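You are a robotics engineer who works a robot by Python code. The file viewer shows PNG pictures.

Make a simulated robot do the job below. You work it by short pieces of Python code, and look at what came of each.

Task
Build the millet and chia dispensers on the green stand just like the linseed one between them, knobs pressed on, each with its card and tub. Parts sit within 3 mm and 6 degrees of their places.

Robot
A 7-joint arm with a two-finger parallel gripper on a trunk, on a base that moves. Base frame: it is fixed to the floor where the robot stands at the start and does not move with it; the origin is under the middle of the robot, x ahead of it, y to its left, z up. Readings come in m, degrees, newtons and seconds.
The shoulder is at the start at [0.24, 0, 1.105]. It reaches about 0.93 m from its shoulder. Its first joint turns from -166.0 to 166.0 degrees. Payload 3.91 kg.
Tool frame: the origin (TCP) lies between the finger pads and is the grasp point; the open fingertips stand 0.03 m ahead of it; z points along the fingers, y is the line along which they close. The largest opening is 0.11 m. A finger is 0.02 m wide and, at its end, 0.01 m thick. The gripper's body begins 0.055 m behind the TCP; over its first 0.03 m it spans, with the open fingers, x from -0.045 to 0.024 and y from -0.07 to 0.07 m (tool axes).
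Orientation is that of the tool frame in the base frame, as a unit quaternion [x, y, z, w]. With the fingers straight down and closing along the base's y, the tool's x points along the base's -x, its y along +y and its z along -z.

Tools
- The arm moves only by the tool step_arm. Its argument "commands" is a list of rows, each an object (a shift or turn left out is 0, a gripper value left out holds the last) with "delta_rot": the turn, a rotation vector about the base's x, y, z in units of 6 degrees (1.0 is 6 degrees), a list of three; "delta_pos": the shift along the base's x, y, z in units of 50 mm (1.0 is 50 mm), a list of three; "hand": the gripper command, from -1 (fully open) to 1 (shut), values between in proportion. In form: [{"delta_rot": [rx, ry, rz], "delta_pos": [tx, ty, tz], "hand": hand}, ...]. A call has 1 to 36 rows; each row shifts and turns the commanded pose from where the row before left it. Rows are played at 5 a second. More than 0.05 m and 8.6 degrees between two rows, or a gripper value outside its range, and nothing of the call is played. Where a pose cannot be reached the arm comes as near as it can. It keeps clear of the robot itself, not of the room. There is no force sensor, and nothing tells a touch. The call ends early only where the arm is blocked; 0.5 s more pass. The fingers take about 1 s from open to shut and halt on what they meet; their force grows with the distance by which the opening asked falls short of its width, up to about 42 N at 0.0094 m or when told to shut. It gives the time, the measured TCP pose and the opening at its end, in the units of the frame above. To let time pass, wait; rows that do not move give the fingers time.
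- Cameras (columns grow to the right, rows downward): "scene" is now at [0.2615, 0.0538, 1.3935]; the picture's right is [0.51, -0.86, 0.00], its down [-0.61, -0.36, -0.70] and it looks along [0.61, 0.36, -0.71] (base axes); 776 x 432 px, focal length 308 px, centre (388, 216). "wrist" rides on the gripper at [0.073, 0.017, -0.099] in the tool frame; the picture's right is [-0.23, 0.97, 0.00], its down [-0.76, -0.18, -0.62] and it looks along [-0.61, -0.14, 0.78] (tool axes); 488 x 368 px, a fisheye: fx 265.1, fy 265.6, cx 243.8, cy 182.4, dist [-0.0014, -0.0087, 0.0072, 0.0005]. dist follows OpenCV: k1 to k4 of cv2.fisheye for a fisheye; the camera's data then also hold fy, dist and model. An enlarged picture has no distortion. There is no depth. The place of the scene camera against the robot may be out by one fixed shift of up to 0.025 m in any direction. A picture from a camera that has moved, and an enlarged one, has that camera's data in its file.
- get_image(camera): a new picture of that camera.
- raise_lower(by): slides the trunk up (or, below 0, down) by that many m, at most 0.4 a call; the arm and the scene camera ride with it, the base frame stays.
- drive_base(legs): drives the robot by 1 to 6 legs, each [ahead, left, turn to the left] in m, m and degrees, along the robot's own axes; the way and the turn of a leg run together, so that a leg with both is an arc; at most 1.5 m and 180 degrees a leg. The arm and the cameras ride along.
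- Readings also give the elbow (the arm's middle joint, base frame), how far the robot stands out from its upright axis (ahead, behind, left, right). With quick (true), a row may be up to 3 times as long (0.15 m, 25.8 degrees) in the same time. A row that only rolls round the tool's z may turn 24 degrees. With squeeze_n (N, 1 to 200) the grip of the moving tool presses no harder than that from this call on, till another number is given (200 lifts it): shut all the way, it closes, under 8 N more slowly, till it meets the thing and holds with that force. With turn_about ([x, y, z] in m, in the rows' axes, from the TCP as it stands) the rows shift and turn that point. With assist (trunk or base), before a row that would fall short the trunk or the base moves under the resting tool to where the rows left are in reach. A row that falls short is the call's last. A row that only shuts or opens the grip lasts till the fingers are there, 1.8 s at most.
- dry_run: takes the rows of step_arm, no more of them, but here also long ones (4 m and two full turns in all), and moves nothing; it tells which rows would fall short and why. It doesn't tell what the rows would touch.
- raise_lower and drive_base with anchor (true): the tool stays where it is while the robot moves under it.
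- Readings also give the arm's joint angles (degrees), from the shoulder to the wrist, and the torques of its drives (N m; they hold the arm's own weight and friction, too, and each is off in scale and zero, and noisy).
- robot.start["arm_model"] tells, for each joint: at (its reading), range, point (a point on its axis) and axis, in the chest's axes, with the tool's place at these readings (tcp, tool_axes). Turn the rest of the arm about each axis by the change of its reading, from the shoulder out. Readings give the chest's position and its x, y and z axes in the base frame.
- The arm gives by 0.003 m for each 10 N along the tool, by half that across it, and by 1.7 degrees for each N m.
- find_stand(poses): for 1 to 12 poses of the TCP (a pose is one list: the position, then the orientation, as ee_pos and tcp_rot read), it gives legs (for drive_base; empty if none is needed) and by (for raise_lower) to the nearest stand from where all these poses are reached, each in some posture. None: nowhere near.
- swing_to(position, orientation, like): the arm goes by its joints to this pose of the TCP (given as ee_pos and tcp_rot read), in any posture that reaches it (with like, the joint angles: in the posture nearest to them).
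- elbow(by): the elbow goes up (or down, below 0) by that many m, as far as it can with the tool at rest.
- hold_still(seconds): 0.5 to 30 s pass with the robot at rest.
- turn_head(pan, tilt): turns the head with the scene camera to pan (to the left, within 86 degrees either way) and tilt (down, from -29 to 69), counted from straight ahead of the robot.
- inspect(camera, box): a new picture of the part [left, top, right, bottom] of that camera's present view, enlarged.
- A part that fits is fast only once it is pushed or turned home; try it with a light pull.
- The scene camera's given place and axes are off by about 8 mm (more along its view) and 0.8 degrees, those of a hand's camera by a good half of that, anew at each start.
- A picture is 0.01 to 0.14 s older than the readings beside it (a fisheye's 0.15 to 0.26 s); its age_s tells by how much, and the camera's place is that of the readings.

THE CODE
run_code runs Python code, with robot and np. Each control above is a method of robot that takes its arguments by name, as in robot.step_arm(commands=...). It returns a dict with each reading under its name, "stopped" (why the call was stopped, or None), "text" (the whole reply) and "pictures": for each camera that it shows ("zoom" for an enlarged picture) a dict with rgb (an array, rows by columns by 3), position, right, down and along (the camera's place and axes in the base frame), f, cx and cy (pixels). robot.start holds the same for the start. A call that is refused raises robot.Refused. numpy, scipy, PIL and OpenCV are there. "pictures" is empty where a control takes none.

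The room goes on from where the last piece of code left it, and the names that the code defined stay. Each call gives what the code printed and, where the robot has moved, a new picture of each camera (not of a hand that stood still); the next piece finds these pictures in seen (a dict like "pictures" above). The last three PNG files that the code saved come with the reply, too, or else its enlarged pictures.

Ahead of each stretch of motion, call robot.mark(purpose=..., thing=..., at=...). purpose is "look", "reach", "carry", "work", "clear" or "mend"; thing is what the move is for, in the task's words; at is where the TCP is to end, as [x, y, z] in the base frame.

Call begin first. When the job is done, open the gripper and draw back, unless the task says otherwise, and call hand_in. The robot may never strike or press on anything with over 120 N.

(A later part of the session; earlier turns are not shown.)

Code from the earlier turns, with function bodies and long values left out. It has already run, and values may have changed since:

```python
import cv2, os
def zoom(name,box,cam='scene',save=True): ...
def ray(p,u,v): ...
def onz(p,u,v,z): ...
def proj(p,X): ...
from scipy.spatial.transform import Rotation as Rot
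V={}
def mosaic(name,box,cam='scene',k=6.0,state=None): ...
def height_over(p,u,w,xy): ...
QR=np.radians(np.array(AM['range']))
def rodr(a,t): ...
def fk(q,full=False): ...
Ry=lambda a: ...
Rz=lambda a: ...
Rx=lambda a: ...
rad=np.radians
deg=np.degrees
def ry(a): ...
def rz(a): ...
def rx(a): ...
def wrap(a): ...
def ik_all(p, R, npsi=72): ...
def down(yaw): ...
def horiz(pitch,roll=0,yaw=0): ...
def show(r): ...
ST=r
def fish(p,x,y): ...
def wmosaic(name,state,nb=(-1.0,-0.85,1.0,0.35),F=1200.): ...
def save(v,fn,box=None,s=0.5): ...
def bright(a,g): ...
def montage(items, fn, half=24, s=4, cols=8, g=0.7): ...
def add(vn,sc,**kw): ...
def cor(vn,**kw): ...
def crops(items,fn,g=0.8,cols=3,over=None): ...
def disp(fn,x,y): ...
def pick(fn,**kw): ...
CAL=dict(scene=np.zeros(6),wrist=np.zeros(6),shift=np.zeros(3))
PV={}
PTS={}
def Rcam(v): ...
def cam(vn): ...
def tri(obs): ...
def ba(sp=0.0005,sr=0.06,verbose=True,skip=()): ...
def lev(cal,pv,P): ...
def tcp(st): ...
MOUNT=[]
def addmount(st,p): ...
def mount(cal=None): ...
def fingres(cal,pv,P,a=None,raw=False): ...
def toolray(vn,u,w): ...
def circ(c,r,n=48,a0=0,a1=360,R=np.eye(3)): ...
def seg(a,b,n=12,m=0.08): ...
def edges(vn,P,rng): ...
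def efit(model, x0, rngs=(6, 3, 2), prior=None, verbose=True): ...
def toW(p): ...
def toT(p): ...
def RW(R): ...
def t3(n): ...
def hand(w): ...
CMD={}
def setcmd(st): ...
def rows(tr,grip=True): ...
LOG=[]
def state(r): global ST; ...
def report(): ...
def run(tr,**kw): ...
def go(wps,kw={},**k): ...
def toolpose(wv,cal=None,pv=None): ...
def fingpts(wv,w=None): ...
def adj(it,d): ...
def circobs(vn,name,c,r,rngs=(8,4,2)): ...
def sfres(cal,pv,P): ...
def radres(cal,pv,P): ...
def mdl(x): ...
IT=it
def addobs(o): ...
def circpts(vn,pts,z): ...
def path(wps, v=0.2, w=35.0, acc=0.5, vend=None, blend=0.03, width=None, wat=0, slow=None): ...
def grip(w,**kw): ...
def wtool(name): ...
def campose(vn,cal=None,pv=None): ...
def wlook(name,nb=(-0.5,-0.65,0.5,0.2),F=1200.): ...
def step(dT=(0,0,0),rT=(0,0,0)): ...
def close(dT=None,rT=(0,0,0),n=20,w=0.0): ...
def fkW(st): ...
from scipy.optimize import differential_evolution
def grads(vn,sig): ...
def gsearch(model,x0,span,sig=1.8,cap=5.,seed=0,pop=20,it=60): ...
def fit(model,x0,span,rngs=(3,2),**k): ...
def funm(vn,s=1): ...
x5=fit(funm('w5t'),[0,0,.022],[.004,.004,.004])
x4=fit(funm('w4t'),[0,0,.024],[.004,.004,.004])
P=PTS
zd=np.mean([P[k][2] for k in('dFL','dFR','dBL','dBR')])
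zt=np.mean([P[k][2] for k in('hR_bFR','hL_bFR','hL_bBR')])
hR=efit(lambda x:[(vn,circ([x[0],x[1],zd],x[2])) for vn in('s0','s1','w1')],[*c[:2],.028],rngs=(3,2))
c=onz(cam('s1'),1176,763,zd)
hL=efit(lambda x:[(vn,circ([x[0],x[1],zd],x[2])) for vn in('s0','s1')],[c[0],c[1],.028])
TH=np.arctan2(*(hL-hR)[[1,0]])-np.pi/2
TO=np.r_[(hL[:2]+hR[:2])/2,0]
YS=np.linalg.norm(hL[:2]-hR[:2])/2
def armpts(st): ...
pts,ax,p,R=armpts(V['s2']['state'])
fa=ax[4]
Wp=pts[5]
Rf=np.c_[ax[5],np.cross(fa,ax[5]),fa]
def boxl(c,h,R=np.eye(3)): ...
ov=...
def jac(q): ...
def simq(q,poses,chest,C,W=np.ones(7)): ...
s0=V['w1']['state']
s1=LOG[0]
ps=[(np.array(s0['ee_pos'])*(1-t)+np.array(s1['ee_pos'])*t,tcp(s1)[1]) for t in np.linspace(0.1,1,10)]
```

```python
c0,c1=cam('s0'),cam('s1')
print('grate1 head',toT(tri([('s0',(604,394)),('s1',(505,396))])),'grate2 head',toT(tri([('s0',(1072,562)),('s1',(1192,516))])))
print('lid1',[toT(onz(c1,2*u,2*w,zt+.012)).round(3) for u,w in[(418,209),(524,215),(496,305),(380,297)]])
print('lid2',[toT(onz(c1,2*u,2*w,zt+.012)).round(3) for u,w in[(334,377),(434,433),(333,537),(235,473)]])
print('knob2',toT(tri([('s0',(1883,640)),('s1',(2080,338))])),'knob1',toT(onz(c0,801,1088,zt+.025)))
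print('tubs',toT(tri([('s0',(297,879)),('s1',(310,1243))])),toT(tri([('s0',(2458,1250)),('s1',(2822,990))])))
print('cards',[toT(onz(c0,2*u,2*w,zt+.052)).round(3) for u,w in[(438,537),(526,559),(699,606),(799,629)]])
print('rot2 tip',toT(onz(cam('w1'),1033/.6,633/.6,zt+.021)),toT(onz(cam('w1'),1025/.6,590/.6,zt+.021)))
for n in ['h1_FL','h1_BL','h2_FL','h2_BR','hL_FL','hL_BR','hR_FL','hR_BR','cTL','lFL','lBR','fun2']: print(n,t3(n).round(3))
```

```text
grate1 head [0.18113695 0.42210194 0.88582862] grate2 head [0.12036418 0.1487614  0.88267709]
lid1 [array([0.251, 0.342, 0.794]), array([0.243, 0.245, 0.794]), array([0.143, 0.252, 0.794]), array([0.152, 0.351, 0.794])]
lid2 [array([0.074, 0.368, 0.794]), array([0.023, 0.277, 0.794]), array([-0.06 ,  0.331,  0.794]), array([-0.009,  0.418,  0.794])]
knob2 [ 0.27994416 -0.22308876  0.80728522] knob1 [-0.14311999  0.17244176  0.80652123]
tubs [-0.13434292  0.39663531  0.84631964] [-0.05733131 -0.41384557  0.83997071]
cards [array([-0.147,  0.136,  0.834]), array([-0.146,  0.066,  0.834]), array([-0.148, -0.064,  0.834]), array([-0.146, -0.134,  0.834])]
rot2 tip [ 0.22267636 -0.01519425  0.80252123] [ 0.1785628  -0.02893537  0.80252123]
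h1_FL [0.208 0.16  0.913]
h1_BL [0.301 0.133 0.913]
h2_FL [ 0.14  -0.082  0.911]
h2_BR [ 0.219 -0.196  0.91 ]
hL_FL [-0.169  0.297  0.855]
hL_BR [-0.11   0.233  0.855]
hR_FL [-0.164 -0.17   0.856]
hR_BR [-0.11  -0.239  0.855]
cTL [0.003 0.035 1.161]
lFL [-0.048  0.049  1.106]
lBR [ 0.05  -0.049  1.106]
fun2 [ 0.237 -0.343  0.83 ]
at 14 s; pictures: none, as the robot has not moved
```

```python
def B(x,y,z0,z1,hx,hy,yaw=0): return (np.array([x,y,(z0+z1)/2]),np.array([hx,hy,(z1-z0)/2]),rz(rad(yaw)))
SC=dict(table=B(.07,0,zt-.04,zt,.265,.5),plate=B(-.01,0,zt,zt+.01,.075,.212),deck=B(.003,0,zd-.02,zd,.058,.212),wall=B(.055,0,zt,zd,.008,.212),
 postL=B(.043,YS,zd,zd+.054,.005,.012),postR=B(.043,-YS,zd,zd+.054,.005,.012),linH=B(0,0,zd,1.0,.036,.036),linK=B(-.05,0,.93,.968,.018,.018),lin=B(0,0,1.0,1.107,.05,.05),linC=B(0.003,0,1.107,1.163,.008,.04),
 hop1=B(.241,.10,zt,zt+.131,.05,.05,-16),hop2=B(.18,-.139,zt,zt+.131,.05,.05,-10),houL=B(-.14,.265,zt,zt+.075,.032,.032),houR=B(-.137,-.205,zt,zt+.075,.032,.032,-6),
 grate1=B(.181,.422,zt,zt+.105,.008,.008),grate2=B(.12,.149,zt,zt+.105,.008,.008),lid1=B(.197,.297,zt,zt+.032,.05,.05),lid2=B(.007,.348,zt,zt+.032,.05,.05,-30),
 knob1=B(-.143,.172,zt,zt+.026,.018,.018),knob2=B(.28,-.223,zt,zt+.026,.018,.018),tubL=B(-.134,.397,zt,zt+.062,.03,.03),tubR=B(-.057,-.414,zt,zt+.062,.03,.03),
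 cardC=B(-.147,.101,zt,zt+.053,.014,.04),cardM=B(-.147,-.099,zt,zt+.053,.014,.04),rot1=B(-.02,-.30,zt,zt+.045,.04,.03,24),rot2=B(.18,-.028,zt,zt+.045,.04,.03,15),fun2=B(.237,-.343,zt,zt+.048,.036,.036))
def spheres(q,w,chest,C):
    p,R,pts,ax=fk(q,True); S=[];lab=[]
    def cap(a,b,r,n,l):
        for t in np.linspace(0,1,n): S.append(np.r_[a*(1-t)+b*t,r]); lab.append(l)
    E=pts[3];Wp=pts[5];fa=ax[4]
    cap(pts[1],E,.058,8,'upper'); cap(E,Wp-fa*.23,.055,4,'elbow'); cap(Wp-fa*.23,Wp-fa*.08,.036,8,'fore'); cap(Wp-fa*.05,Wp,.044,3,'wrist'); cap(Wp,p-R[:,2]*.135,.04,4,'flange')
    for z in(-.072,-.095):
        for x in(-.008,.006): cap(p+R@[x,-.052,z],p+R@[x,.052,z],.018,7,'body')
    cap(p+R@[-.03,0,-.075],p+R@[-.03,0,-.11],.017,3,'body')
    cap(p+R@[.04,.01,-.13],p+R@[.082,.019,-.11],.014,3,'cam'); cap(p+R@[.082,.019,-.11],p+R@[.082,.019,-.11],.021,1,'cam')
    for s in(1,-1):
        for x in(-.005,.005):
            cap(p+R@[x,s*(w/2+.005),.025],p+R@[x,s*(w/2+.005),.005],.005,4,'finger'); cap(p+R@[x*.6,s*(w/2+.0075),0],p+R@[x*.6,s*(w/2+.0075),-.05],.0075,6,'finger')
    S=np.array(S); S[:,:3]=chest+S[:,:3]@C.T; return S,np.array(lab)
def clear(q,w,chest,C,skip=(),parts=None):
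    S,lab=spheres(q,w,chest,C); X=toT(S[:,:3]); best={}
    grp=np.where(np.isin(lab,['finger']),'finger',np.where(np.isin(lab,['body','cam']),'hand','arm'))
    for n,(c,h,R) in SC.items():
        if n in skip: continue
        d=np.abs((X-c)@R)-h; d=np.linalg.norm(np.maximum(d,0),axis=1)+np.minimum(d.max(1),0)-S[:,3]
        for g in('finger','hand','arm'):
            m=np.where(grp==g)[0]; i=m[d[m].argmin()]
            if g not in best or d[i]<best[g][0]: best[g]=(round(float(d[i]),3),str(lab[i]),n)
    return best
def check(tr,skip=(),w=None,q=None,st=None):
    st=st or ST; chest=np.array(st['chest position']); C=np.array(st['chest axes']).T
    Q=simq(rad(st['joint angles']) if q is None else q,[(p,R) for p,R,_ in tr],chest,C); best={}
    for i,q in enumerate(Q):
        for g,b in clear(q,w or max(tr[i][2],ST['grip_width'] if tr[i][2]==0 else 0),chest,C,skip).items():
            if g not in best or b[0]<best[g][0]: best[g]=(*b,i)
    m=np.minimum(Q-QR[:,0],QR[:,1]-Q); print(len(tr),'rows; clear',best,'\n q end',deg(Q[-1]).round(0),'limit margin',deg(m.min(0)).round(0)); return Q
def Tw(x,y,z): return toW([x,y,z])
held=x5.copy()
zseat=zd+0.0135+held[2]   # TCP height when seated
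t=toT(CMD['p'])
tr=path([(Tw(t[0],t[1],1.0),None),(Tw(-.004,-YS-.03,1.012),None),(Tw(-.003,-YS,1.0),RW(down(0))),(Tw(-.003,-YS,zseat+0.042),None)],v=0.22,blend=0.03,slow=(0.01,0.05))
print(zseat); Q=check(tr)
robot.mark(purpose='carry',thing='funnel',at=list(Tw(-.002,-YS,zseat)))
SC.pop('x',None)
r=run(tr)
```

```text
0.9392321708613918
14 rows; clear {'finger': (0.036, 'finger', 'postR', 11), 'hand': (0.015, 'body', 'lin', 12), 'arm': (0.045, 'flange', 'lin', 13)} 
 q end [ 90. 100. -89. 134.  98. -84.  43.] limit margin [ 67.  23.  47.  13.  63.  25. 129.]
t 17.5 stop None T [-0.0024 -0.1337  0.9827] err mm [0.6 0.8 1.5] deg [ 0.01  0.11 -0.09] w 0.0535 
 q [89.4, 99.7, -88.3, 133.6, 98.3, -84.6, 42.9] tau [-1.59, 11.7, 7.98, -1.21, -0.11, 0.12, 0.01] elbowT [-0.29  -0.352  1.216] chest z 1.1538
at 18 s; pictures: scene, wrist
```

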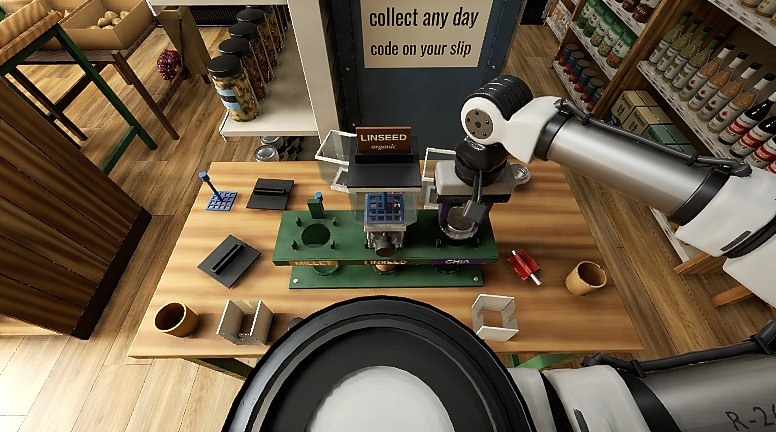

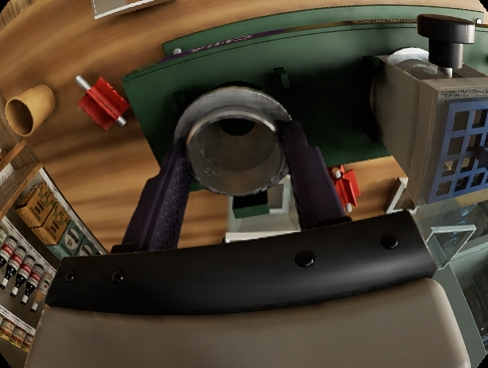

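```python
p,R=wlook('w6',nb=(-0.8,-0.85,1.25,0.35))
v=mosaic('s6',[400,150,540,290],state=ST)
def predict(vn,names,fn='a.png',g=0.55,half=24,s=4):
    global IT
    v=V[vn]; H,W=v['rgb'].shape[:2]; IT=[]
    for n in names:
        u,w=proj(cam(vn),PTS[n])[0]
        if 5<u<W-5 and 5<w<H-5: IT.append((vn,n,u,w))
    montage(IT,fn,g=g,half=half,s=s); print([i[1] for i in IT])
predict('w6',['dFR','bR','gR_FR','gR_FL','pR_BL','pR_BR','pR_FL','pR_FR','r1_Rn','r1_Rf','r1_Ln','r1_Lf','r1_Hn','r1_Hf','hR_BL','hR_BR'],half=32,s=3)
save(V['w6'],'b.png',s=0.62)
x6=fit(funm('w6t'),x5,[.002,.002,.002])
```

```text
w6 tool T [-0.0021 -0.1334  0.9813] vs cmd [0.9 1.1 0.1] [-0.    0.14 -0.01]
['dFR', 'bR', 'gR_FR', 'gR_FL', 'pR_BL', 'pR_BR', 'pR_FL', 'pR_FR', 'r1_Rn', 'r1_Rf', 'r1_Ln', 'r1_Lf', 'r1_Hn', 'r1_Hf', 'hR_BR']
score 0.84 {'w6t': (0.4, 0.79)} [-0.0018 -0.0003  0.0207]
at 18 s; pictures: a.png, b.png
```

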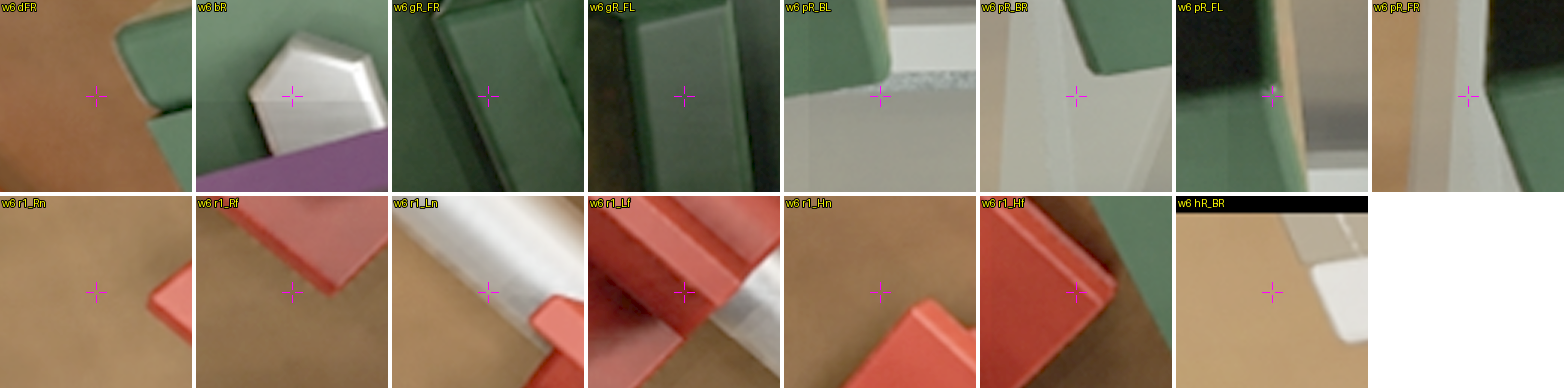

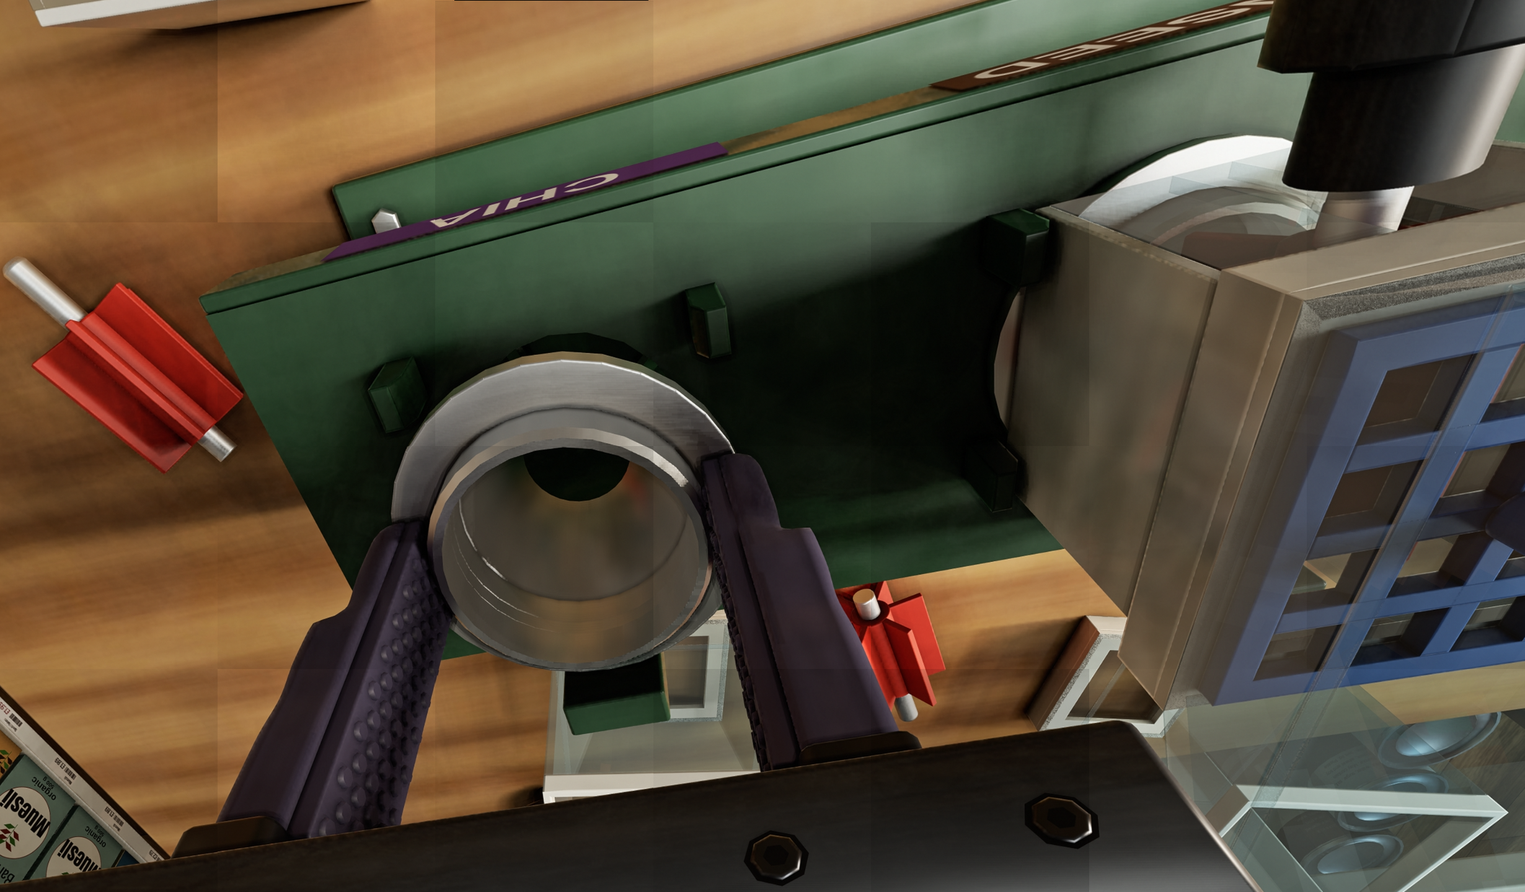

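```python
addobs(adj(IT,[(18,5.5),None,None,None,(3.5,-3.5),(6,-6.5),(0,-3.5),(6.5,-5),(18,3),(13.5,0),(18.5,4),(15,0),(15,3),(12,-1),(23.5,16.5)]))
ba(sp=0.0007,sr=0.07); print(radres(CAL,PV,PTS).round(1),sfres(CAL,PV,PTS).round(1)); print(PTS['fun1'],PTS['fun1b'],PTS['dBR'],PTS['hR_bFR']); print(mount()[0])
predict('w6',['gR_FR','gR_FL','bR'],half=64,s=3)
```

```text
cost 43.115111113260106 dof 254
scene [ 4.9  7.6 -4.4] [-0.05 -0.31 -0.26] sd [2.5 3.5 4.4] [0.1  0.09 0.09]
wrist [ 5.2 -2.2 -0.5] [-0.24 -0.24 -0.14] sd [0.3 0.3 0.7] [0.12 0.1  0.09]
shift [ -5.6   0.9 -10.9] [1.7 2.3 5.3] pt sd [0.8  0.61 1.06]
s0 49 rms 0.6 [ 0.3 -0.2  0.1] [ 0.03 -0.03 -0.01] []
s1 50 rms 0.59 [-0.1  0.1  0.1] [-0.01  0.01 -0.01] []
s2 14 rms 0.2 [-0.2  0.  -0. ] [-0.01  0.01  0.01] []
s3 15 rms 0.24 [-0.1 -0.  -0.2] [-0.01  0.02  0.01] []
w1 28 rms 0.72 [ 0.4  0.  -0.6] [ 0.07  0.03 -0.02] []
w2 1 rms 0.37 [ 0.6  0.2 -0.4] [-0.   -0.02 -0.01] []
w3 1 rms 0.09 [-0.3  0.1 -0.2] [ 0.    0.01 -0.01] []
w6 12 rms 0.64 [-0.6 -0.2  1.1] [-0.07 -0.03 -0.02] []
[ 0.   0.  -0.3 -0.4 -0.7  0.2  0.1  0.3] [ 1.2  0.  -0.1  0.3 -0.5 -1.   0.6  0.5  0.1  0.  -0.4 -0.4]
[ 0.92496684 -0.06809645  0.82850629] [ 0.8789947  -0.13029504  0.82790364] [0.85932897 0.06315518 0.90390769] [ 0.63904141 -0.01159884  0.77980279]
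[ 0.07450904  0.0230767  -0.09765146]
['gR_FR', 'gR_FL', 'bR']
at 18 s; pictures: none, as the robot has not moved
```

```python
def mount(cal=None):
    cal=cal or CAL; m=np.mean(MOUNT,0); m[:3]=np.clip(m[:3],np.array([.073,.017,-.099])-.0003,np.array([.073,.017,-.099])+.0003)
    R=Rot.from_rotvec(m[3:]).as_matrix(); c=cal['wrist']
    return m[:3]+R@c[:3],R@Rot.from_rotvec(c[3:]).as_matrix()
ba(sp=0.0007,sr=0.07)
def update_frame():
    global zd,zt,hL,hR,TH,TO,YS
    P=PTS; zd=np.mean([P[k][2] for k in('dFL','dFR','dBL','dBR')]); zt=np.mean([P[k][2] for k in('hR_bFR','hL_bFR','hL_bBR')])
    c=onz(cam('s1'),2006,754,zd); hR=efit(lambda x:[(vn,circ([x[0],x[1],zd],x[2])) for vn in('s0','s1','w1')],[*c[:2],.028],verbose=False)
    c=onz(cam('s1'),1176,763,zd); hL=efit(lambda x:[(vn,circ([x[0],x[1],zd],x[2])) for vn in('s0','s1')],[c[0],c[1],.028],verbose=False)
    TH=np.arctan2(*(hL-hR)[[1,0]])-np.pi/2; TO=np.r_[(hL[:2]+hR[:2])/2,0]; YS=np.linalg.norm(hL[:2]-hR[:2])/2; print('deck',zd.round(4),'table',zt.round(4),deg(TH).round(2),TO.round(4),YS.round(4),hR.round(4))
update_frame()
x6=fit(funm('w6t'),x6,[.002,.002,.002]); p,R=toolpose('w6'); print('tool',toT(p).round(4),'funnel top',toT(p+R@x6).round(4),'cmd',toT(CMD['p']).round(4))
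crops([('w6',920,760,400,1.5)],'a.png',g=0.5,over=[circ(Tw(0,-YS,zd),.028)]+[PTS[k][None] for k in('gR_FR','gR_FL')])
```

```text
cost 43.37349721735984 dof 254
scene [ 4.8  7.6 -4.5] [-0.06 -0.31 -0.26] sd [2.5 3.5 4.4] [0.1  0.09 0.09]
wrist [ 5.4 -2.6 -0.7] [-0.24 -0.24 -0.14] sd [0.3 0.3 0.7] [0.12 0.1  0.09]
shift [ -5.9   1.  -11. ] [1.7 2.3 5.3] pt sd [0.8  0.61 1.06]
s0 49 rms 0.6 [ 0.2 -0.2  0.1] [ 0.03 -0.03 -0.01] []
s1 50 rms 0.59 [-0.1  0.1  0.1] [-0.01  0.01 -0.01] []
s2 14 rms 0.2 [-0.2  0.  -0. ] [-0.01  0.01  0.01] []
s3 15 rms 0.24 [-0.1 -0.  -0.2] [-0.01  0.02  0.01] []
w1 28 rms 0.72 [ 0.4  0.  -0.6] [ 0.07  0.03 -0.02] []
w2 1 rms 0.37 [ 0.6  0.2 -0.4] [-0.   -0.02 -0.01] []
w3 1 rms 0.09 [-0.3  0.1 -0.2] [ 0.    0.01 -0.01] []
w6 12 rms 0.64 [-0.6 -0.2  1.1] [-0.07 -0.03 -0.02] []
deck 0.9038 table 0.7797 13.11 [0.7531 0.2541 0.    ] 0.1348 [0.7837 0.1228 0.028 ]
score 0.84 {'w6t': (0.38, 0.72)} [-0.0013  0.0001  0.0204]
tool [-0.0035 -0.1342  0.9824] funnel top [-0.0023 -0.1341  0.962 ] cmd [-0.0034 -0.1353  0.9812]
at 18 s; pictures: a.png
```

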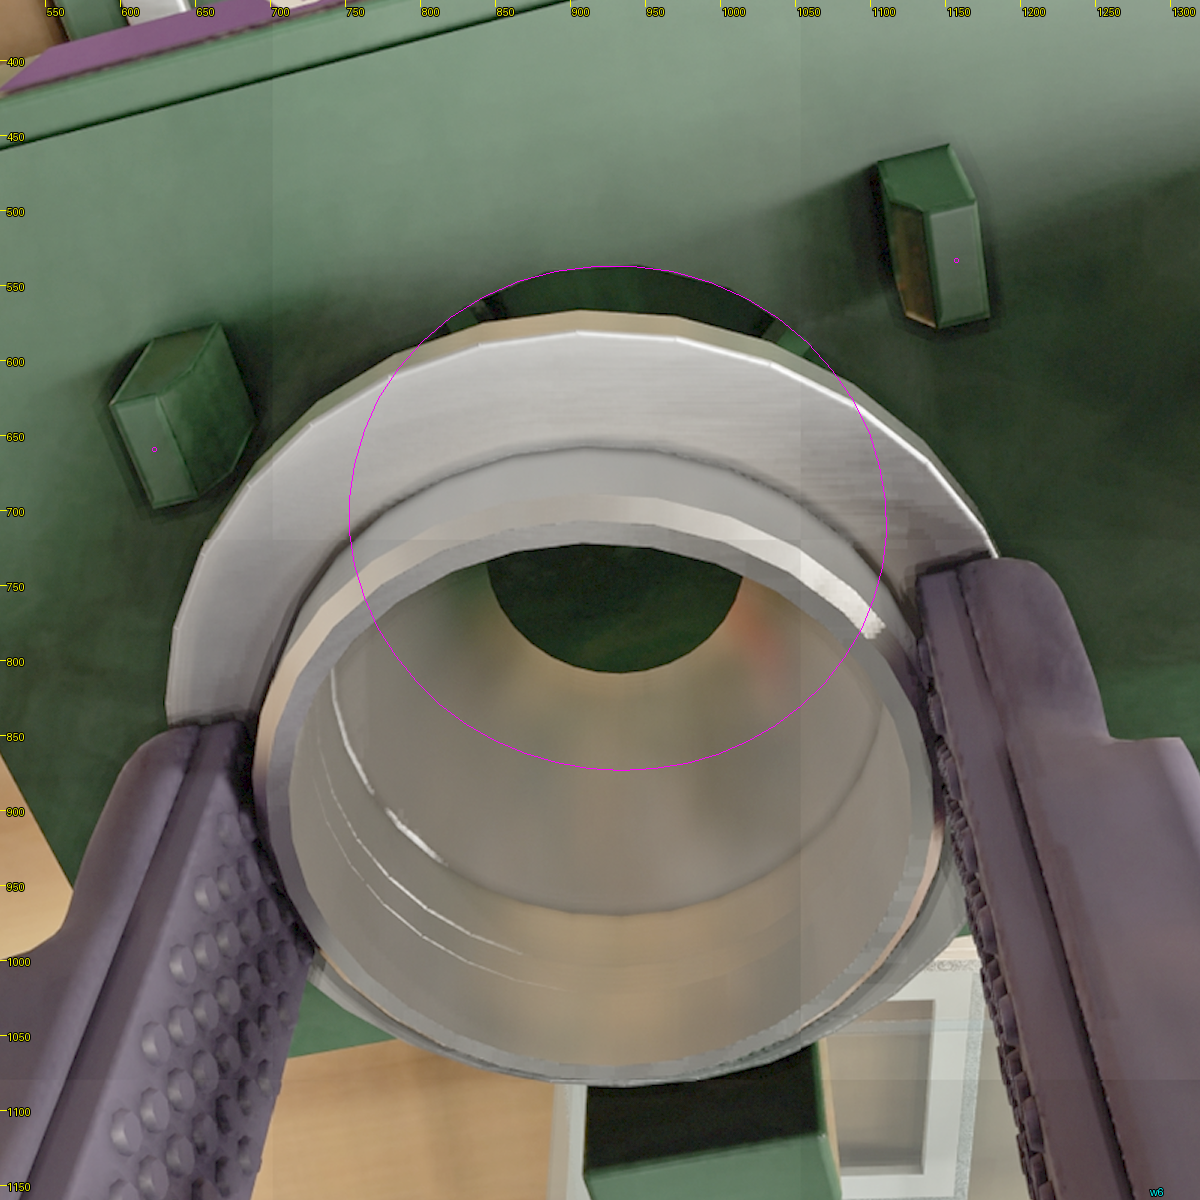

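```python
def rel(d): return CMD['p']+rz(TH)@np.array(d,float)
r=go([(rel([.002,-.0004,-.012]),None),(rel([.002,-.0004,-.0440]),None)],v=0.08,acc=0.3,blend=0.008,slow=(0.012,0.02))
p,R=wlook('w7',nb=(-0.6,-0.7,0.6,0.3))
x7=fit(funm('w7t'),x6,[.003,.003,.003]); print('funnel top',toT(p+R@x7).round(4))
crops([('w7',720,600,600,1.0)],'a.png',g=0.5,over=[circ(Tw(0,-YS,zd+.003),.036)]+[PTS[k][None] for k in('gR_FR','gR_FL','pR_FL','pR_FR')])
```

```text
t 19.2 stop None T [-0.0014 -0.1365  0.9387] err mm [-0.1 -0.8  1.5] deg [ 0.01  0.11 -0.09] w 0.0535 
 q [88.5, 97.0, -95.1, 133.5, 91.7, -81.6, 43.5] tau [-0.93, 11.24, 6.92, -0.23, 0.16, -0.11, -0.06] elbowT [-0.283 -0.358  1.194] chest z 1.1561
w7 tool T [-0.0023 -0.1352  0.9385] vs cmd [-1.   0.5  1.3] [-0.13  0.2  -0.02]
score 0.82 {'w7t': (0.38, 0.81)} [-0.0013  0.      0.0205]
funnel top [-0.0011 -0.1352  0.918 ]
at 19 s; pictures: scene, wrist, a.png
```

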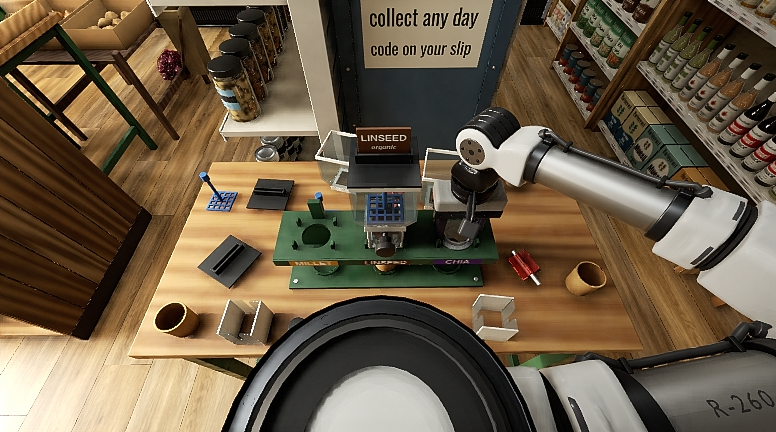

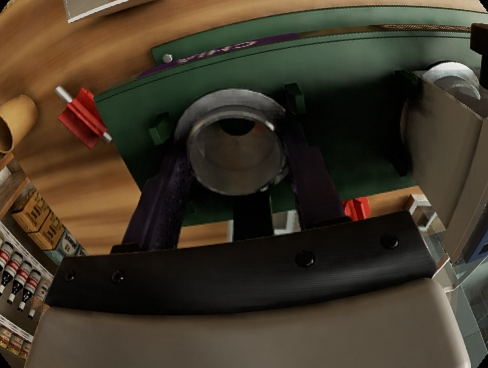

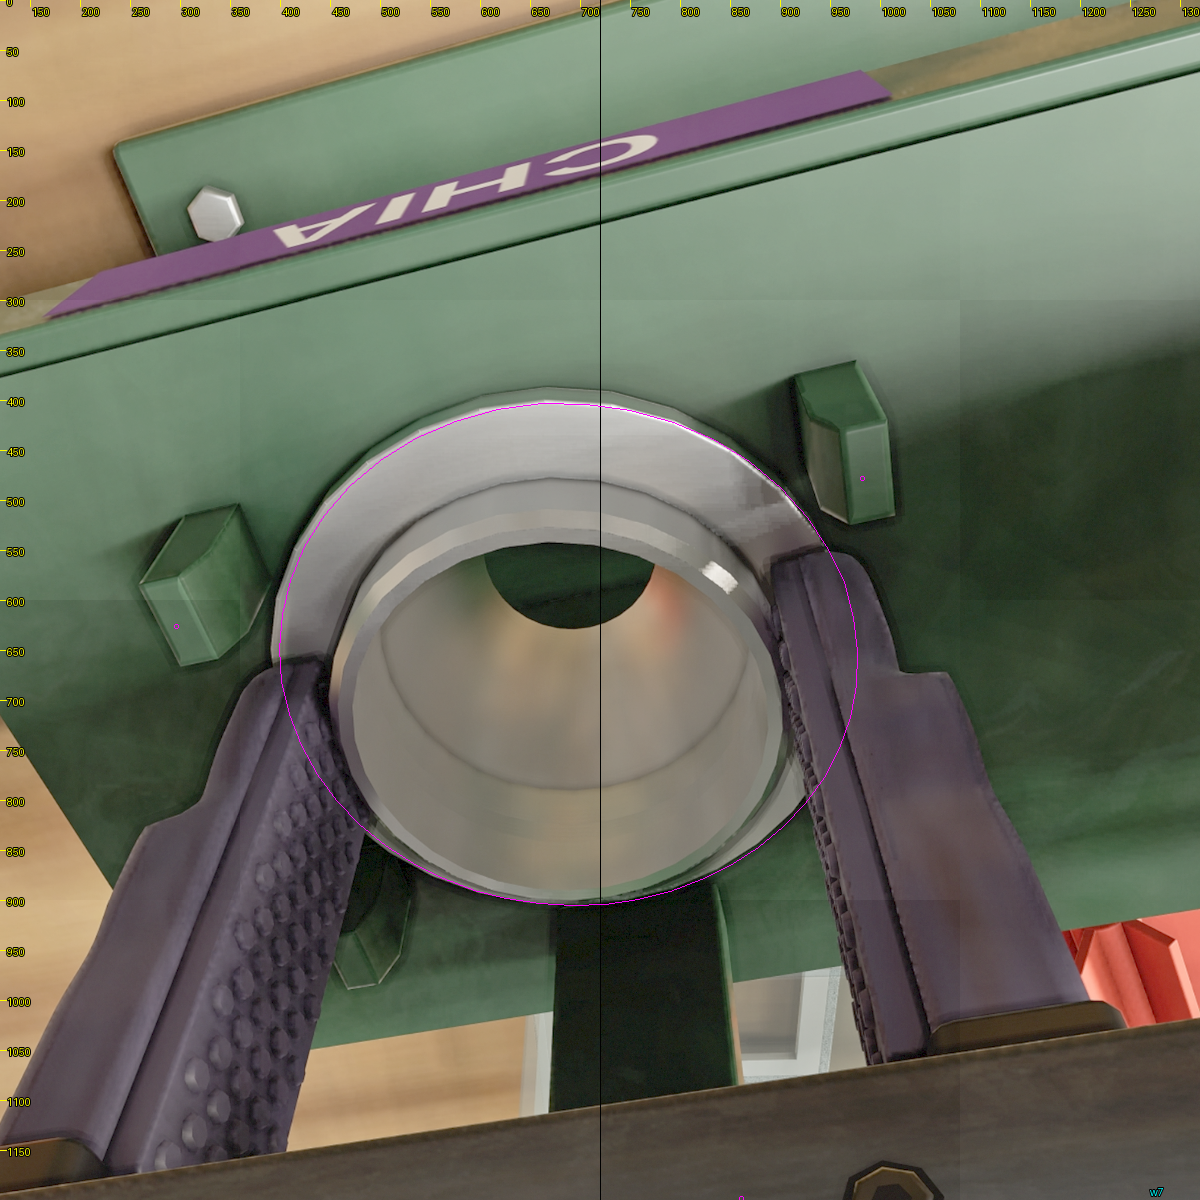

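```python
def chestof(bx,by,hd=0,z=1.158):
    C=rz(TH+rad(hd)); return Tw(bx,by,z)+C@[.1405,0,0],C
def scan(p,R,bx,by,w=0.07,skip=(),hd=0,z=1.158,top=1):
    chest,C=chestof(bx,by,hd,z); out={}
    for q,e in ik_all(C.T@(Tw(*p)-chest),C.T@RW(R),48):
        if np.minimum(q-QR[:,0],QR[:,1]-q).min()<rad(3) or q[1]<0: continue
        c=clear(q,w,chest,C,skip)['arm']; eT=toT(chest+C@e); side='L' if q[2]>0 else 'R'
        if side not in out or c[0]>out[side][0][0]: out[side]=(c,deg(q).round(0).tolist(),eT.round(2).tolist())
    return out
print('base now',toT([*ST['robot x, y, heading'][:2],0]),ST['robot x, y, heading'][2]-deg(TH))
for nm,p,R in[('funL',(0,YS,.938),down(0)),('houL',(0,YS,.99),down(0))]:
    for b in[(-.565,0.008),(-.62,0.0),(-.62,.1),(-.7,0.0),(-.7,.1),(-.78,0)]: print(nm,b,scan(p,R,*b).get('R'))
for b in[(-.565,0.008),(-.565,-.1),(-.565,.1)]:
    print('rot2',b,scan((.18,-.028,.842),down(15),*b,skip=('hop2',)))
    print('knob2',b,scan((.28,-.223,.822),down(0),*b,skip=('hop2',)))
```

```text
base now [-0.56283474  0.00818798  0.        ] -1.0068832715419695
funL (-0.565, 0.008) ((-0.003, 'fore', 'linC'), [40.0, 119.0, -107.0, 134.0, 102.0, -59.0, 86.0], [-0.06, -0.17, 1.32])
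funL (-0.62, 0.0) ((-0.003, 'fore', 'linC'), [37.0, 117.0, -109.0, 123.0, 105.0, -61.0, 78.0], [-0.1, -0.17, 1.31])
funL (-0.62, 0.1) ((0.012, 'fore', 'linC'), [52.0, 121.0, -110.0, 128.0, 106.0, -57.0, 65.0], [-0.16, -0.13, 1.33])
funL (-0.7, 0.0) ((0.012, 'fore', 'linC'), [30.0, 120.0, -117.0, 108.0, 114.0, -58.0, 64.0], [-0.17, -0.13, 1.32])
funL (-0.7, 0.1) ((0.019, 'wrist', 'linC'), [45.0, 118.0, -114.0, 112.0, 111.0, -60.0, 55.0], [-0.21, -0.11, 1.31])
funL (-0.78, 0) ((0.023, 'wrist', 'linC'), [20.0, 120.0, -128.0, 91.0, 126.0, -58.0, 49.0], [-0.23, -0.09, 1.32])
houL (-0.565, 0.008) ((0.026, 'wrist', 'linC'), [46.0, 117.0, -95.0, 133.0, 107.0, -68.0, 83.0], [-0.07, -0.2, 1.32])
houL (-0.62, 0.0) ((0.025, 'wrist', 'linC'), [41.0, 115.0, -98.0, 123.0, 108.0, -70.0, 77.0], [-0.11, -0.19, 1.31])
houL (-0.62, 0.1) ((0.032, 'wrist', 'linC'), [58.0, 118.0, -98.0, 127.0, 109.0, -67.0, 64.0], [-0.18, -0.15, 1.32])
houL (-0.7, 0.0) ((0.032, 'wrist', 'linC'), [35.0, 119.0, -107.0, 108.0, 114.0, -67.0, 64.0], [-0.18, -0.15, 1.32])
houL (-0.7, 0.1) ((0.034, 'wrist', 'linC'), [50.0, 116.0, -103.0, 112.0, 111.0, -69.0, 55.0], [-0.22, -0.13, 1.31])
houL (-0.78, 0) ((0.039, 'wrist', 'linC'), [25.0, 120.0, -118.0, 90.0, 123.0, -66.0, 51.0], [-0.24, -0.11, 1.32])
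rot2 (-0.565, 0.008) {'R': ((0.045, 'fore', 'lin'), [51.0, 95.0, -110.0, 100.0, 91.0, -69.0, 32.0], [-0.07, -0.25, 1.17]), 'L': ((0.039, 'elbow', 'linC'), [-29.0, 116.0, 136.0, 100.0, -118.0, -44.0, -63.0], [-0.02, 0.15, 1.29])}
knob2 (-0.565, 0.008) {'R': ((0.098, 'upper', 'lin'), [51.0, 83.0, -101.0, 59.0, 89.0, -77.0, 9.0], [-0.07, -0.25, 1.11]), 'L': ((-0.016, 'upper', 'linC'), [4.0, 103.0, 144.0, 59.0, -136.0, -56.0, -42.0], [0.03, -0.03, 1.21])}
rot2 (-0.565, -0.1) {'R': ((0.064, 'wrist', 'lin'), [38.0, 96.0, -112.0, 99.0, 93.0, -68.0, 44.0], [-0.02, -0.3, 1.18]), 'L': ((0.017, 'elbow', 'linC'), [-37.0, 119.0, 142.0, 99.0, -124.0, -41.0, -47.0], [-0.05, 0.08, 1.31])}
knob2 (-0.565, -0.1) {'R': ((0.109, 'flange', 'knob2'), [33.0, 106.0, -141.0, 70.0, 130.0, -52.0, 15.0], [-0.02, -0.27, 1.23]), 'L': ((0.009, 'upper', 'linC'), [-9.0, 106.0, 142.0, 70.0, -132.0, -52.0, -37.0], [0.03, -0.06, 1.23])}
rot2 (-0.565, 0.1) {'R': ((0.026, 'fore', 'lin'), [45.0, 116.0, -138.0, 96.0, 120.0, -45.0, 12.0], [-0.07, -0.12, 1.29]), 'L': ((0.049, 'fore', 'lin'), [-16.0, 116.0, 139.0, 96.0, -122.0, -44.0, -69.0], [0.0, 0.17, 1.29])}
knob2 (-0.565, 0.1) {'R': ((0.023, 'upper', 'lin'), [49.0, 79.0, -92.0, 42.0, 85.0, -80.0, -7.0], [-0.07, -0.15, 1.09]), 'L': ((-0.044, 'upper', 'linC'), [9.0, 88.0, 116.0, 42.0, -109.0, -71.0, -48.0], [0.03, 0.01, 1.13])}
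at 19 s; pictures: none, as the robot has not moved
```

```python
def rectpose(names):
    Q=np.array([toT(PTS[n]) for n in names]) # FL,FR,BR,BL
    ex=(Q[2]+Q[3]-Q[0]-Q[1])/2; ey=(Q[0]+Q[3]-Q[1]-Q[2])/2
    yaw=deg(np.arctan2(ex[1]-ey[0],ex[0]+ey[1])); return Q.mean(0),yaw,np.linalg.norm(ex),np.linalg.norm(ey)
cR,yR,a,b=rectpose(['hR_FL','hR_FR','hR_BR','hR_BL']); print(cR,yR,a,b)
cL,yL,a,b=rectpose(['hL_FL','hL_FR','hL_BR','hL_BL']); print(cL,yL,a,b)
def release(w,**kw):
    r=robot.step_arm(commands=[dict(hand=hand(w))],**kw); state(r); CMD['w']=w; return r
t=toT(CMD['p'])
w0=CMD['w']; CMD['w']=0.088
tr=path([(Tw(t[0],t[1],.985),None),(Tw(-.09,-.19,.985),RW(down(50))),(Tw(cR[0],cR[1],.965),RW(down(90+yR))),(Tw(cR[0],cR[1],cR[2]+.065),None)],v=0.2,w=60,blend=0.02)
Q=check(tr); CMD['w']=w0
robot.mark(purpose='clear',thing='funnel',at=list(Tw(t[0],t[1],.985)))
release(0.088); report()
robot.mark(purpose='reach',thing='housing',at=list(Tw(cR[0],cR[1],cR[2]+.01)))
r=run(tr)
```

```text
[-0.13715312 -0.20516568  0.85388301] -6.466067539429289 0.06234286611340134 0.06222299547785084
[-0.14004433  0.26545344  0.85377855] -2.8837146544545296 0.06230970612106809 0.06209245531862525
12 rows; clear {'finger': (0.012, 'finger', 'deck', 0), 'hand': (0.016, 'body', 'lin', 0), 'arm': (0.046, 'flange', 'lin', 0)} 
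 q end [120.  90. -97. 146.  84. -86. -59.] limit margin [ 44.  25.  50.   1.  66.  26. 113.]
t 20.2 stop None T [-0.0019 -0.1345  0.9377] err mm [-0.5  1.2  0.5] deg [ 0.01  0.11 -0.09] w 0.0883 
 q [88.6, 97.0, -95.2, 133.6, 91.5, -81.5, 43.5] tau [-1.4, 12.26, 7.79, -0.17, -0.11, 0.05, 0.02] elbowT [-0.283 -0.358  1.194] chest z 1.1559
Traceback (most recent call last):
  File "code42", line 17, in <module>
    r=run(tr)
  File "code21", line 45, in run
    c=tr[i:i+36]; r=robot.step_arm(commands=rows(c,grip),**kw); state(r)
                    ~~~~~~~~~~~~~~^^^^^^^^^^^^^^^^^^^^^^^^^^^^
Refused: row 4 steps farther than a row can; nothing moved
at 20 s; pictures: scene, wrist
```

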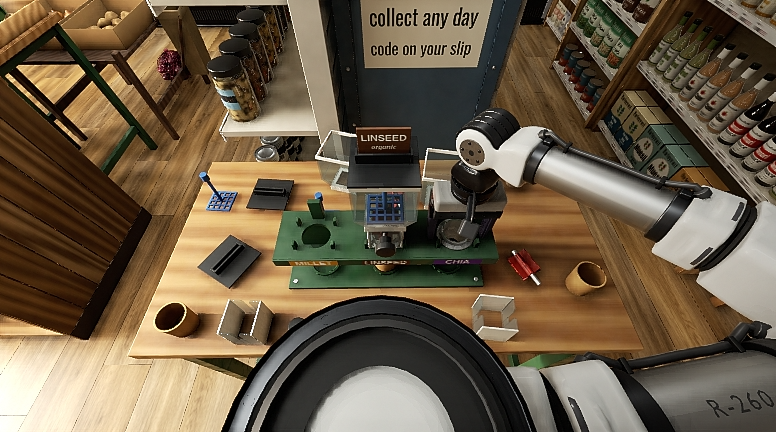

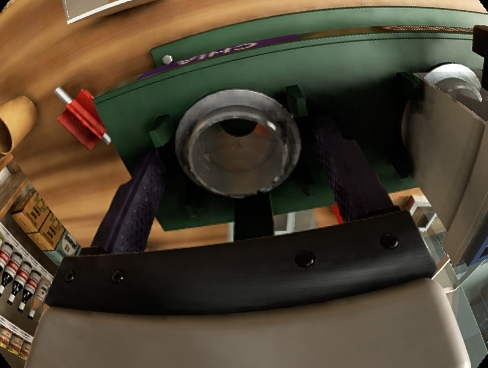

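```python
def dry(tr):
    out=[]
    for i in range(0,min(len(tr),36),36): out.append(robot.dry_run(commands=rows(tr[i:i+36]))['text'])
    print(out); return all(o.startswith('every row') for o in out)
tr=path([(Tw(t[0],t[1],.985),None),(Tw(-.085,-.205,.985),RW(down(45))),(Tw(cR[0]+.003,cR[1]-.008,.955),RW(down(90+yR))),(Tw(cR[0],cR[1],cR[2]+.06),None)],v=0.18,w=40,blend=0.02)
Q=check(tr)
if dry(tr): r=run(tr)
```

```text
15 rows; clear {'finger': (0.013, 'finger', 'deck', 0), 'hand': (0.016, 'body', 'lin', 0), 'arm': (0.046, 'flange', 'lin', 0)} 
 q end [120.  90. -98. 146.  83. -85. -58.] limit margin [ 44.  24.  49.   1.  66.  27. 113.]
["would fall short: row 13, 14, 15 (row 13: the arm would meet the robot's body; short by 0.006 m and 3.0 degrees; another posture of the arm reaches the last pose; with assist the robot looks for a place from which the rows are in reach)"]
at 20 s; pictures: scene, wrist
```

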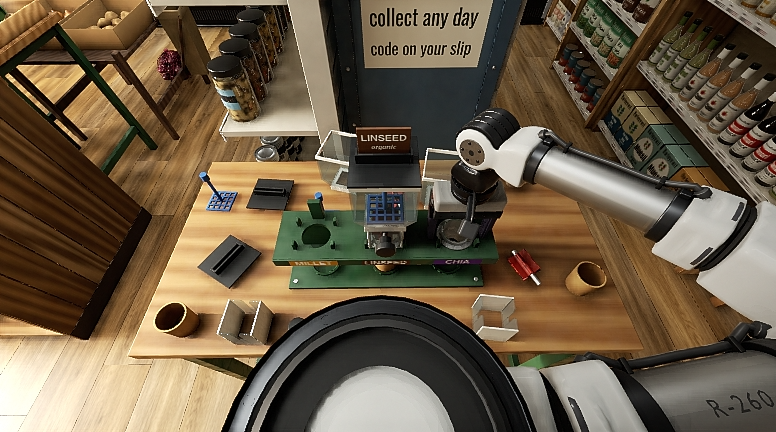

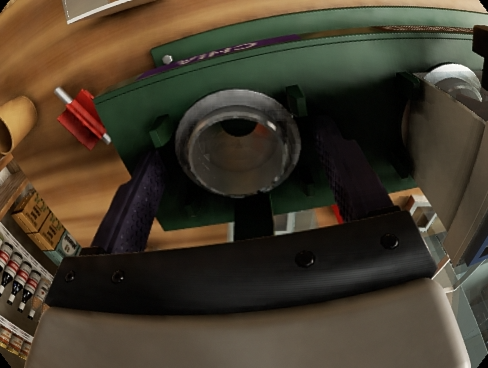

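```python
def baseT(): 
    x,y,h=ST['robot x, y, heading']; return np.r_[toT([x,y,0])[:2],h-deg(TH)]
def drive(bx,by,**kw):
    b=baseT(); d=rz(-rad(b[2]))@[bx-b[0],by-b[1],0]
    r=robot.drive_base(legs=[[float(d[0]),float(d[1]),0.]],**kw); state(r); setcmd(ST); print('base',baseT().round(4)); report(); return r
robot.mark(purpose='clear',thing='funnel',at=list(Tw(t[0],t[1],.985)))
r=go([(Tw(t[0]-.004,t[1]-.002,.985),None)],v=0.15)
robot.mark(purpose='reach',thing='housing',at=list(Tw(cR[0],cR[1],cR[2]+.01)))
r=drive(-.605,-.01)
tr=path([(Tw(-.10,-.195,.98),RW(down(48))),(Tw(cR[0]+.003,cR[1]-.002,.945),RW(down(90+yR))),(Tw(cR[0],cR[1],cR[2]+.06),None)],v=0.18,w=40,blend=0.02)
Q=check(tr)
if dry(tr): r=run(tr)
```

```text
t 21.3 stop None T [-0.0048 -0.1385  0.9853] err mm [ 0.6 -0.8  0.3] deg [ 0.01  0.11 -0.09] w 0.0883 
 q [90.2, 99.9, -88.4, 133.7, 98.3, -84.4, 42.1] tau [-1.56, 11.29, 7.82, -1.82, 0.03, -0.05, -0.02] elbowT [-0.292 -0.355  1.219] chest z 1.1564
base [-0.604  -0.0127 -0.9069]
t 22.5 stop None T [-0.0473 -0.1575  0.9853] err mm [0. 0. 0.] deg [0. 0. 0.] w 0.0883 
 q [90.2, 99.9, -88.4, 133.6, 98.3, -84.4, 42.1] tau [-0.94, 11.76, 7.92, -1.52, -0.05, 0.08, -0.04] elbowT [-0.335 -0.37   1.218] chest z 1.1586
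13 rows; clear {'finger': (0.024, 'finger', 'deck', 12), 'hand': (0.039, 'body', 'lin', 0), 'arm': (0.07, 'flange', 'lin', 0)} 
 q end [110.  91. -99. 143.  84. -84. -51.] limit margin [ 54.  24.  48.   4.  66.  28. 121.]
['every row is in reach']
t 25.5 stop None T [-0.1368 -0.2042  0.9149] err mm [0.4 1.  1. ] deg [ 0.13 -0.19  0.17] w 0.0883 
 q [109.9, 90.7, -98.3, 142.8, 83.7, -84.2, -51.5] tau [-1.25, 11.33, 7.47, 0.65, 0.0, -0.01, -0.03] elbowT [-0.463 -0.364  1.155] chest z 1.1591
at 25 s; pictures: scene, wrist
```

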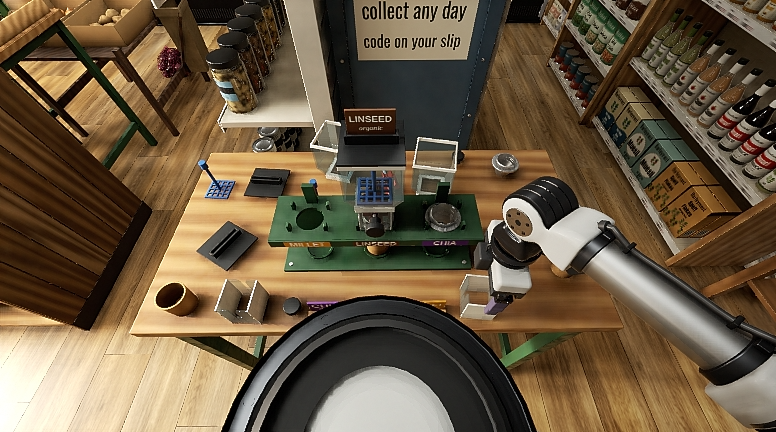

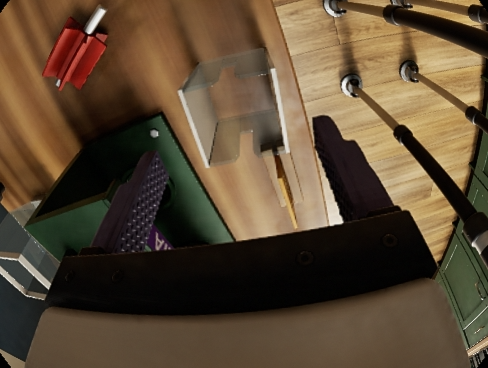

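```python
p,R=wlook('w8',nb=(-1.1,-0.9,0.7,0.3))
v=mosaic('s8',[120,95,640,345],state=ST)
predict('w8',['bR','hR_BL','hR_BR','hR_FL','hR_FR','r1_Rn','r1_Rf','r1_Ln','r1_Lf','r1_Hn','r1_Hf'],half=32,s=3); IT1=IT
predict('s8',['dFL','dFR','dBL','dBR','bL','bR','tFL','tBL','tBR','lFL','lFR','lBR','pR_BL','pR_BR','pR_FL','pR_FR','hL_FL','hL_BL','hL_BR','hL_FR','h2_FL','h2_FR','h2_BR','h2_BL','h1_FL','h1_BL','hR_BL','hR_FL'],fn='c.png'); IT2=IT
save(V['w8'],'b.png',s=0.62)
```

```text
w8 tool T [-0.1375 -0.2045  0.9123] vs cmd [-0.3  0.6 -1.6] [ 0.15 -0.24  0.12]
['bR', 'hR_BL', 'hR_BR', 'hR_FL', 'hR_FR', 'r1_Rn', 'r1_Rf', 'r1_Ln', 'r1_Lf', 'r1_Hn', 'r1_Hf']
['dFL', 'dFR', 'dBL', 'dBR', 'bL', 'bR', 'tFL', 'tBL', 'tBR', 'lFL', 'lFR', 'lBR', 'pR_BL', 'pR_BR', 'pR_FL', 'pR_FR', 'hL_FL', 'hL_BL', 'hL_BR', 'hL_FR', 'h2_FL', 'h2_FR', 'h2_BR', 'h2_BL', 'h1_FL', 'h1_BL', 'hR_BL', 'hR_FL']
at 25 s; pictures: a.png, c.png, b.png
```

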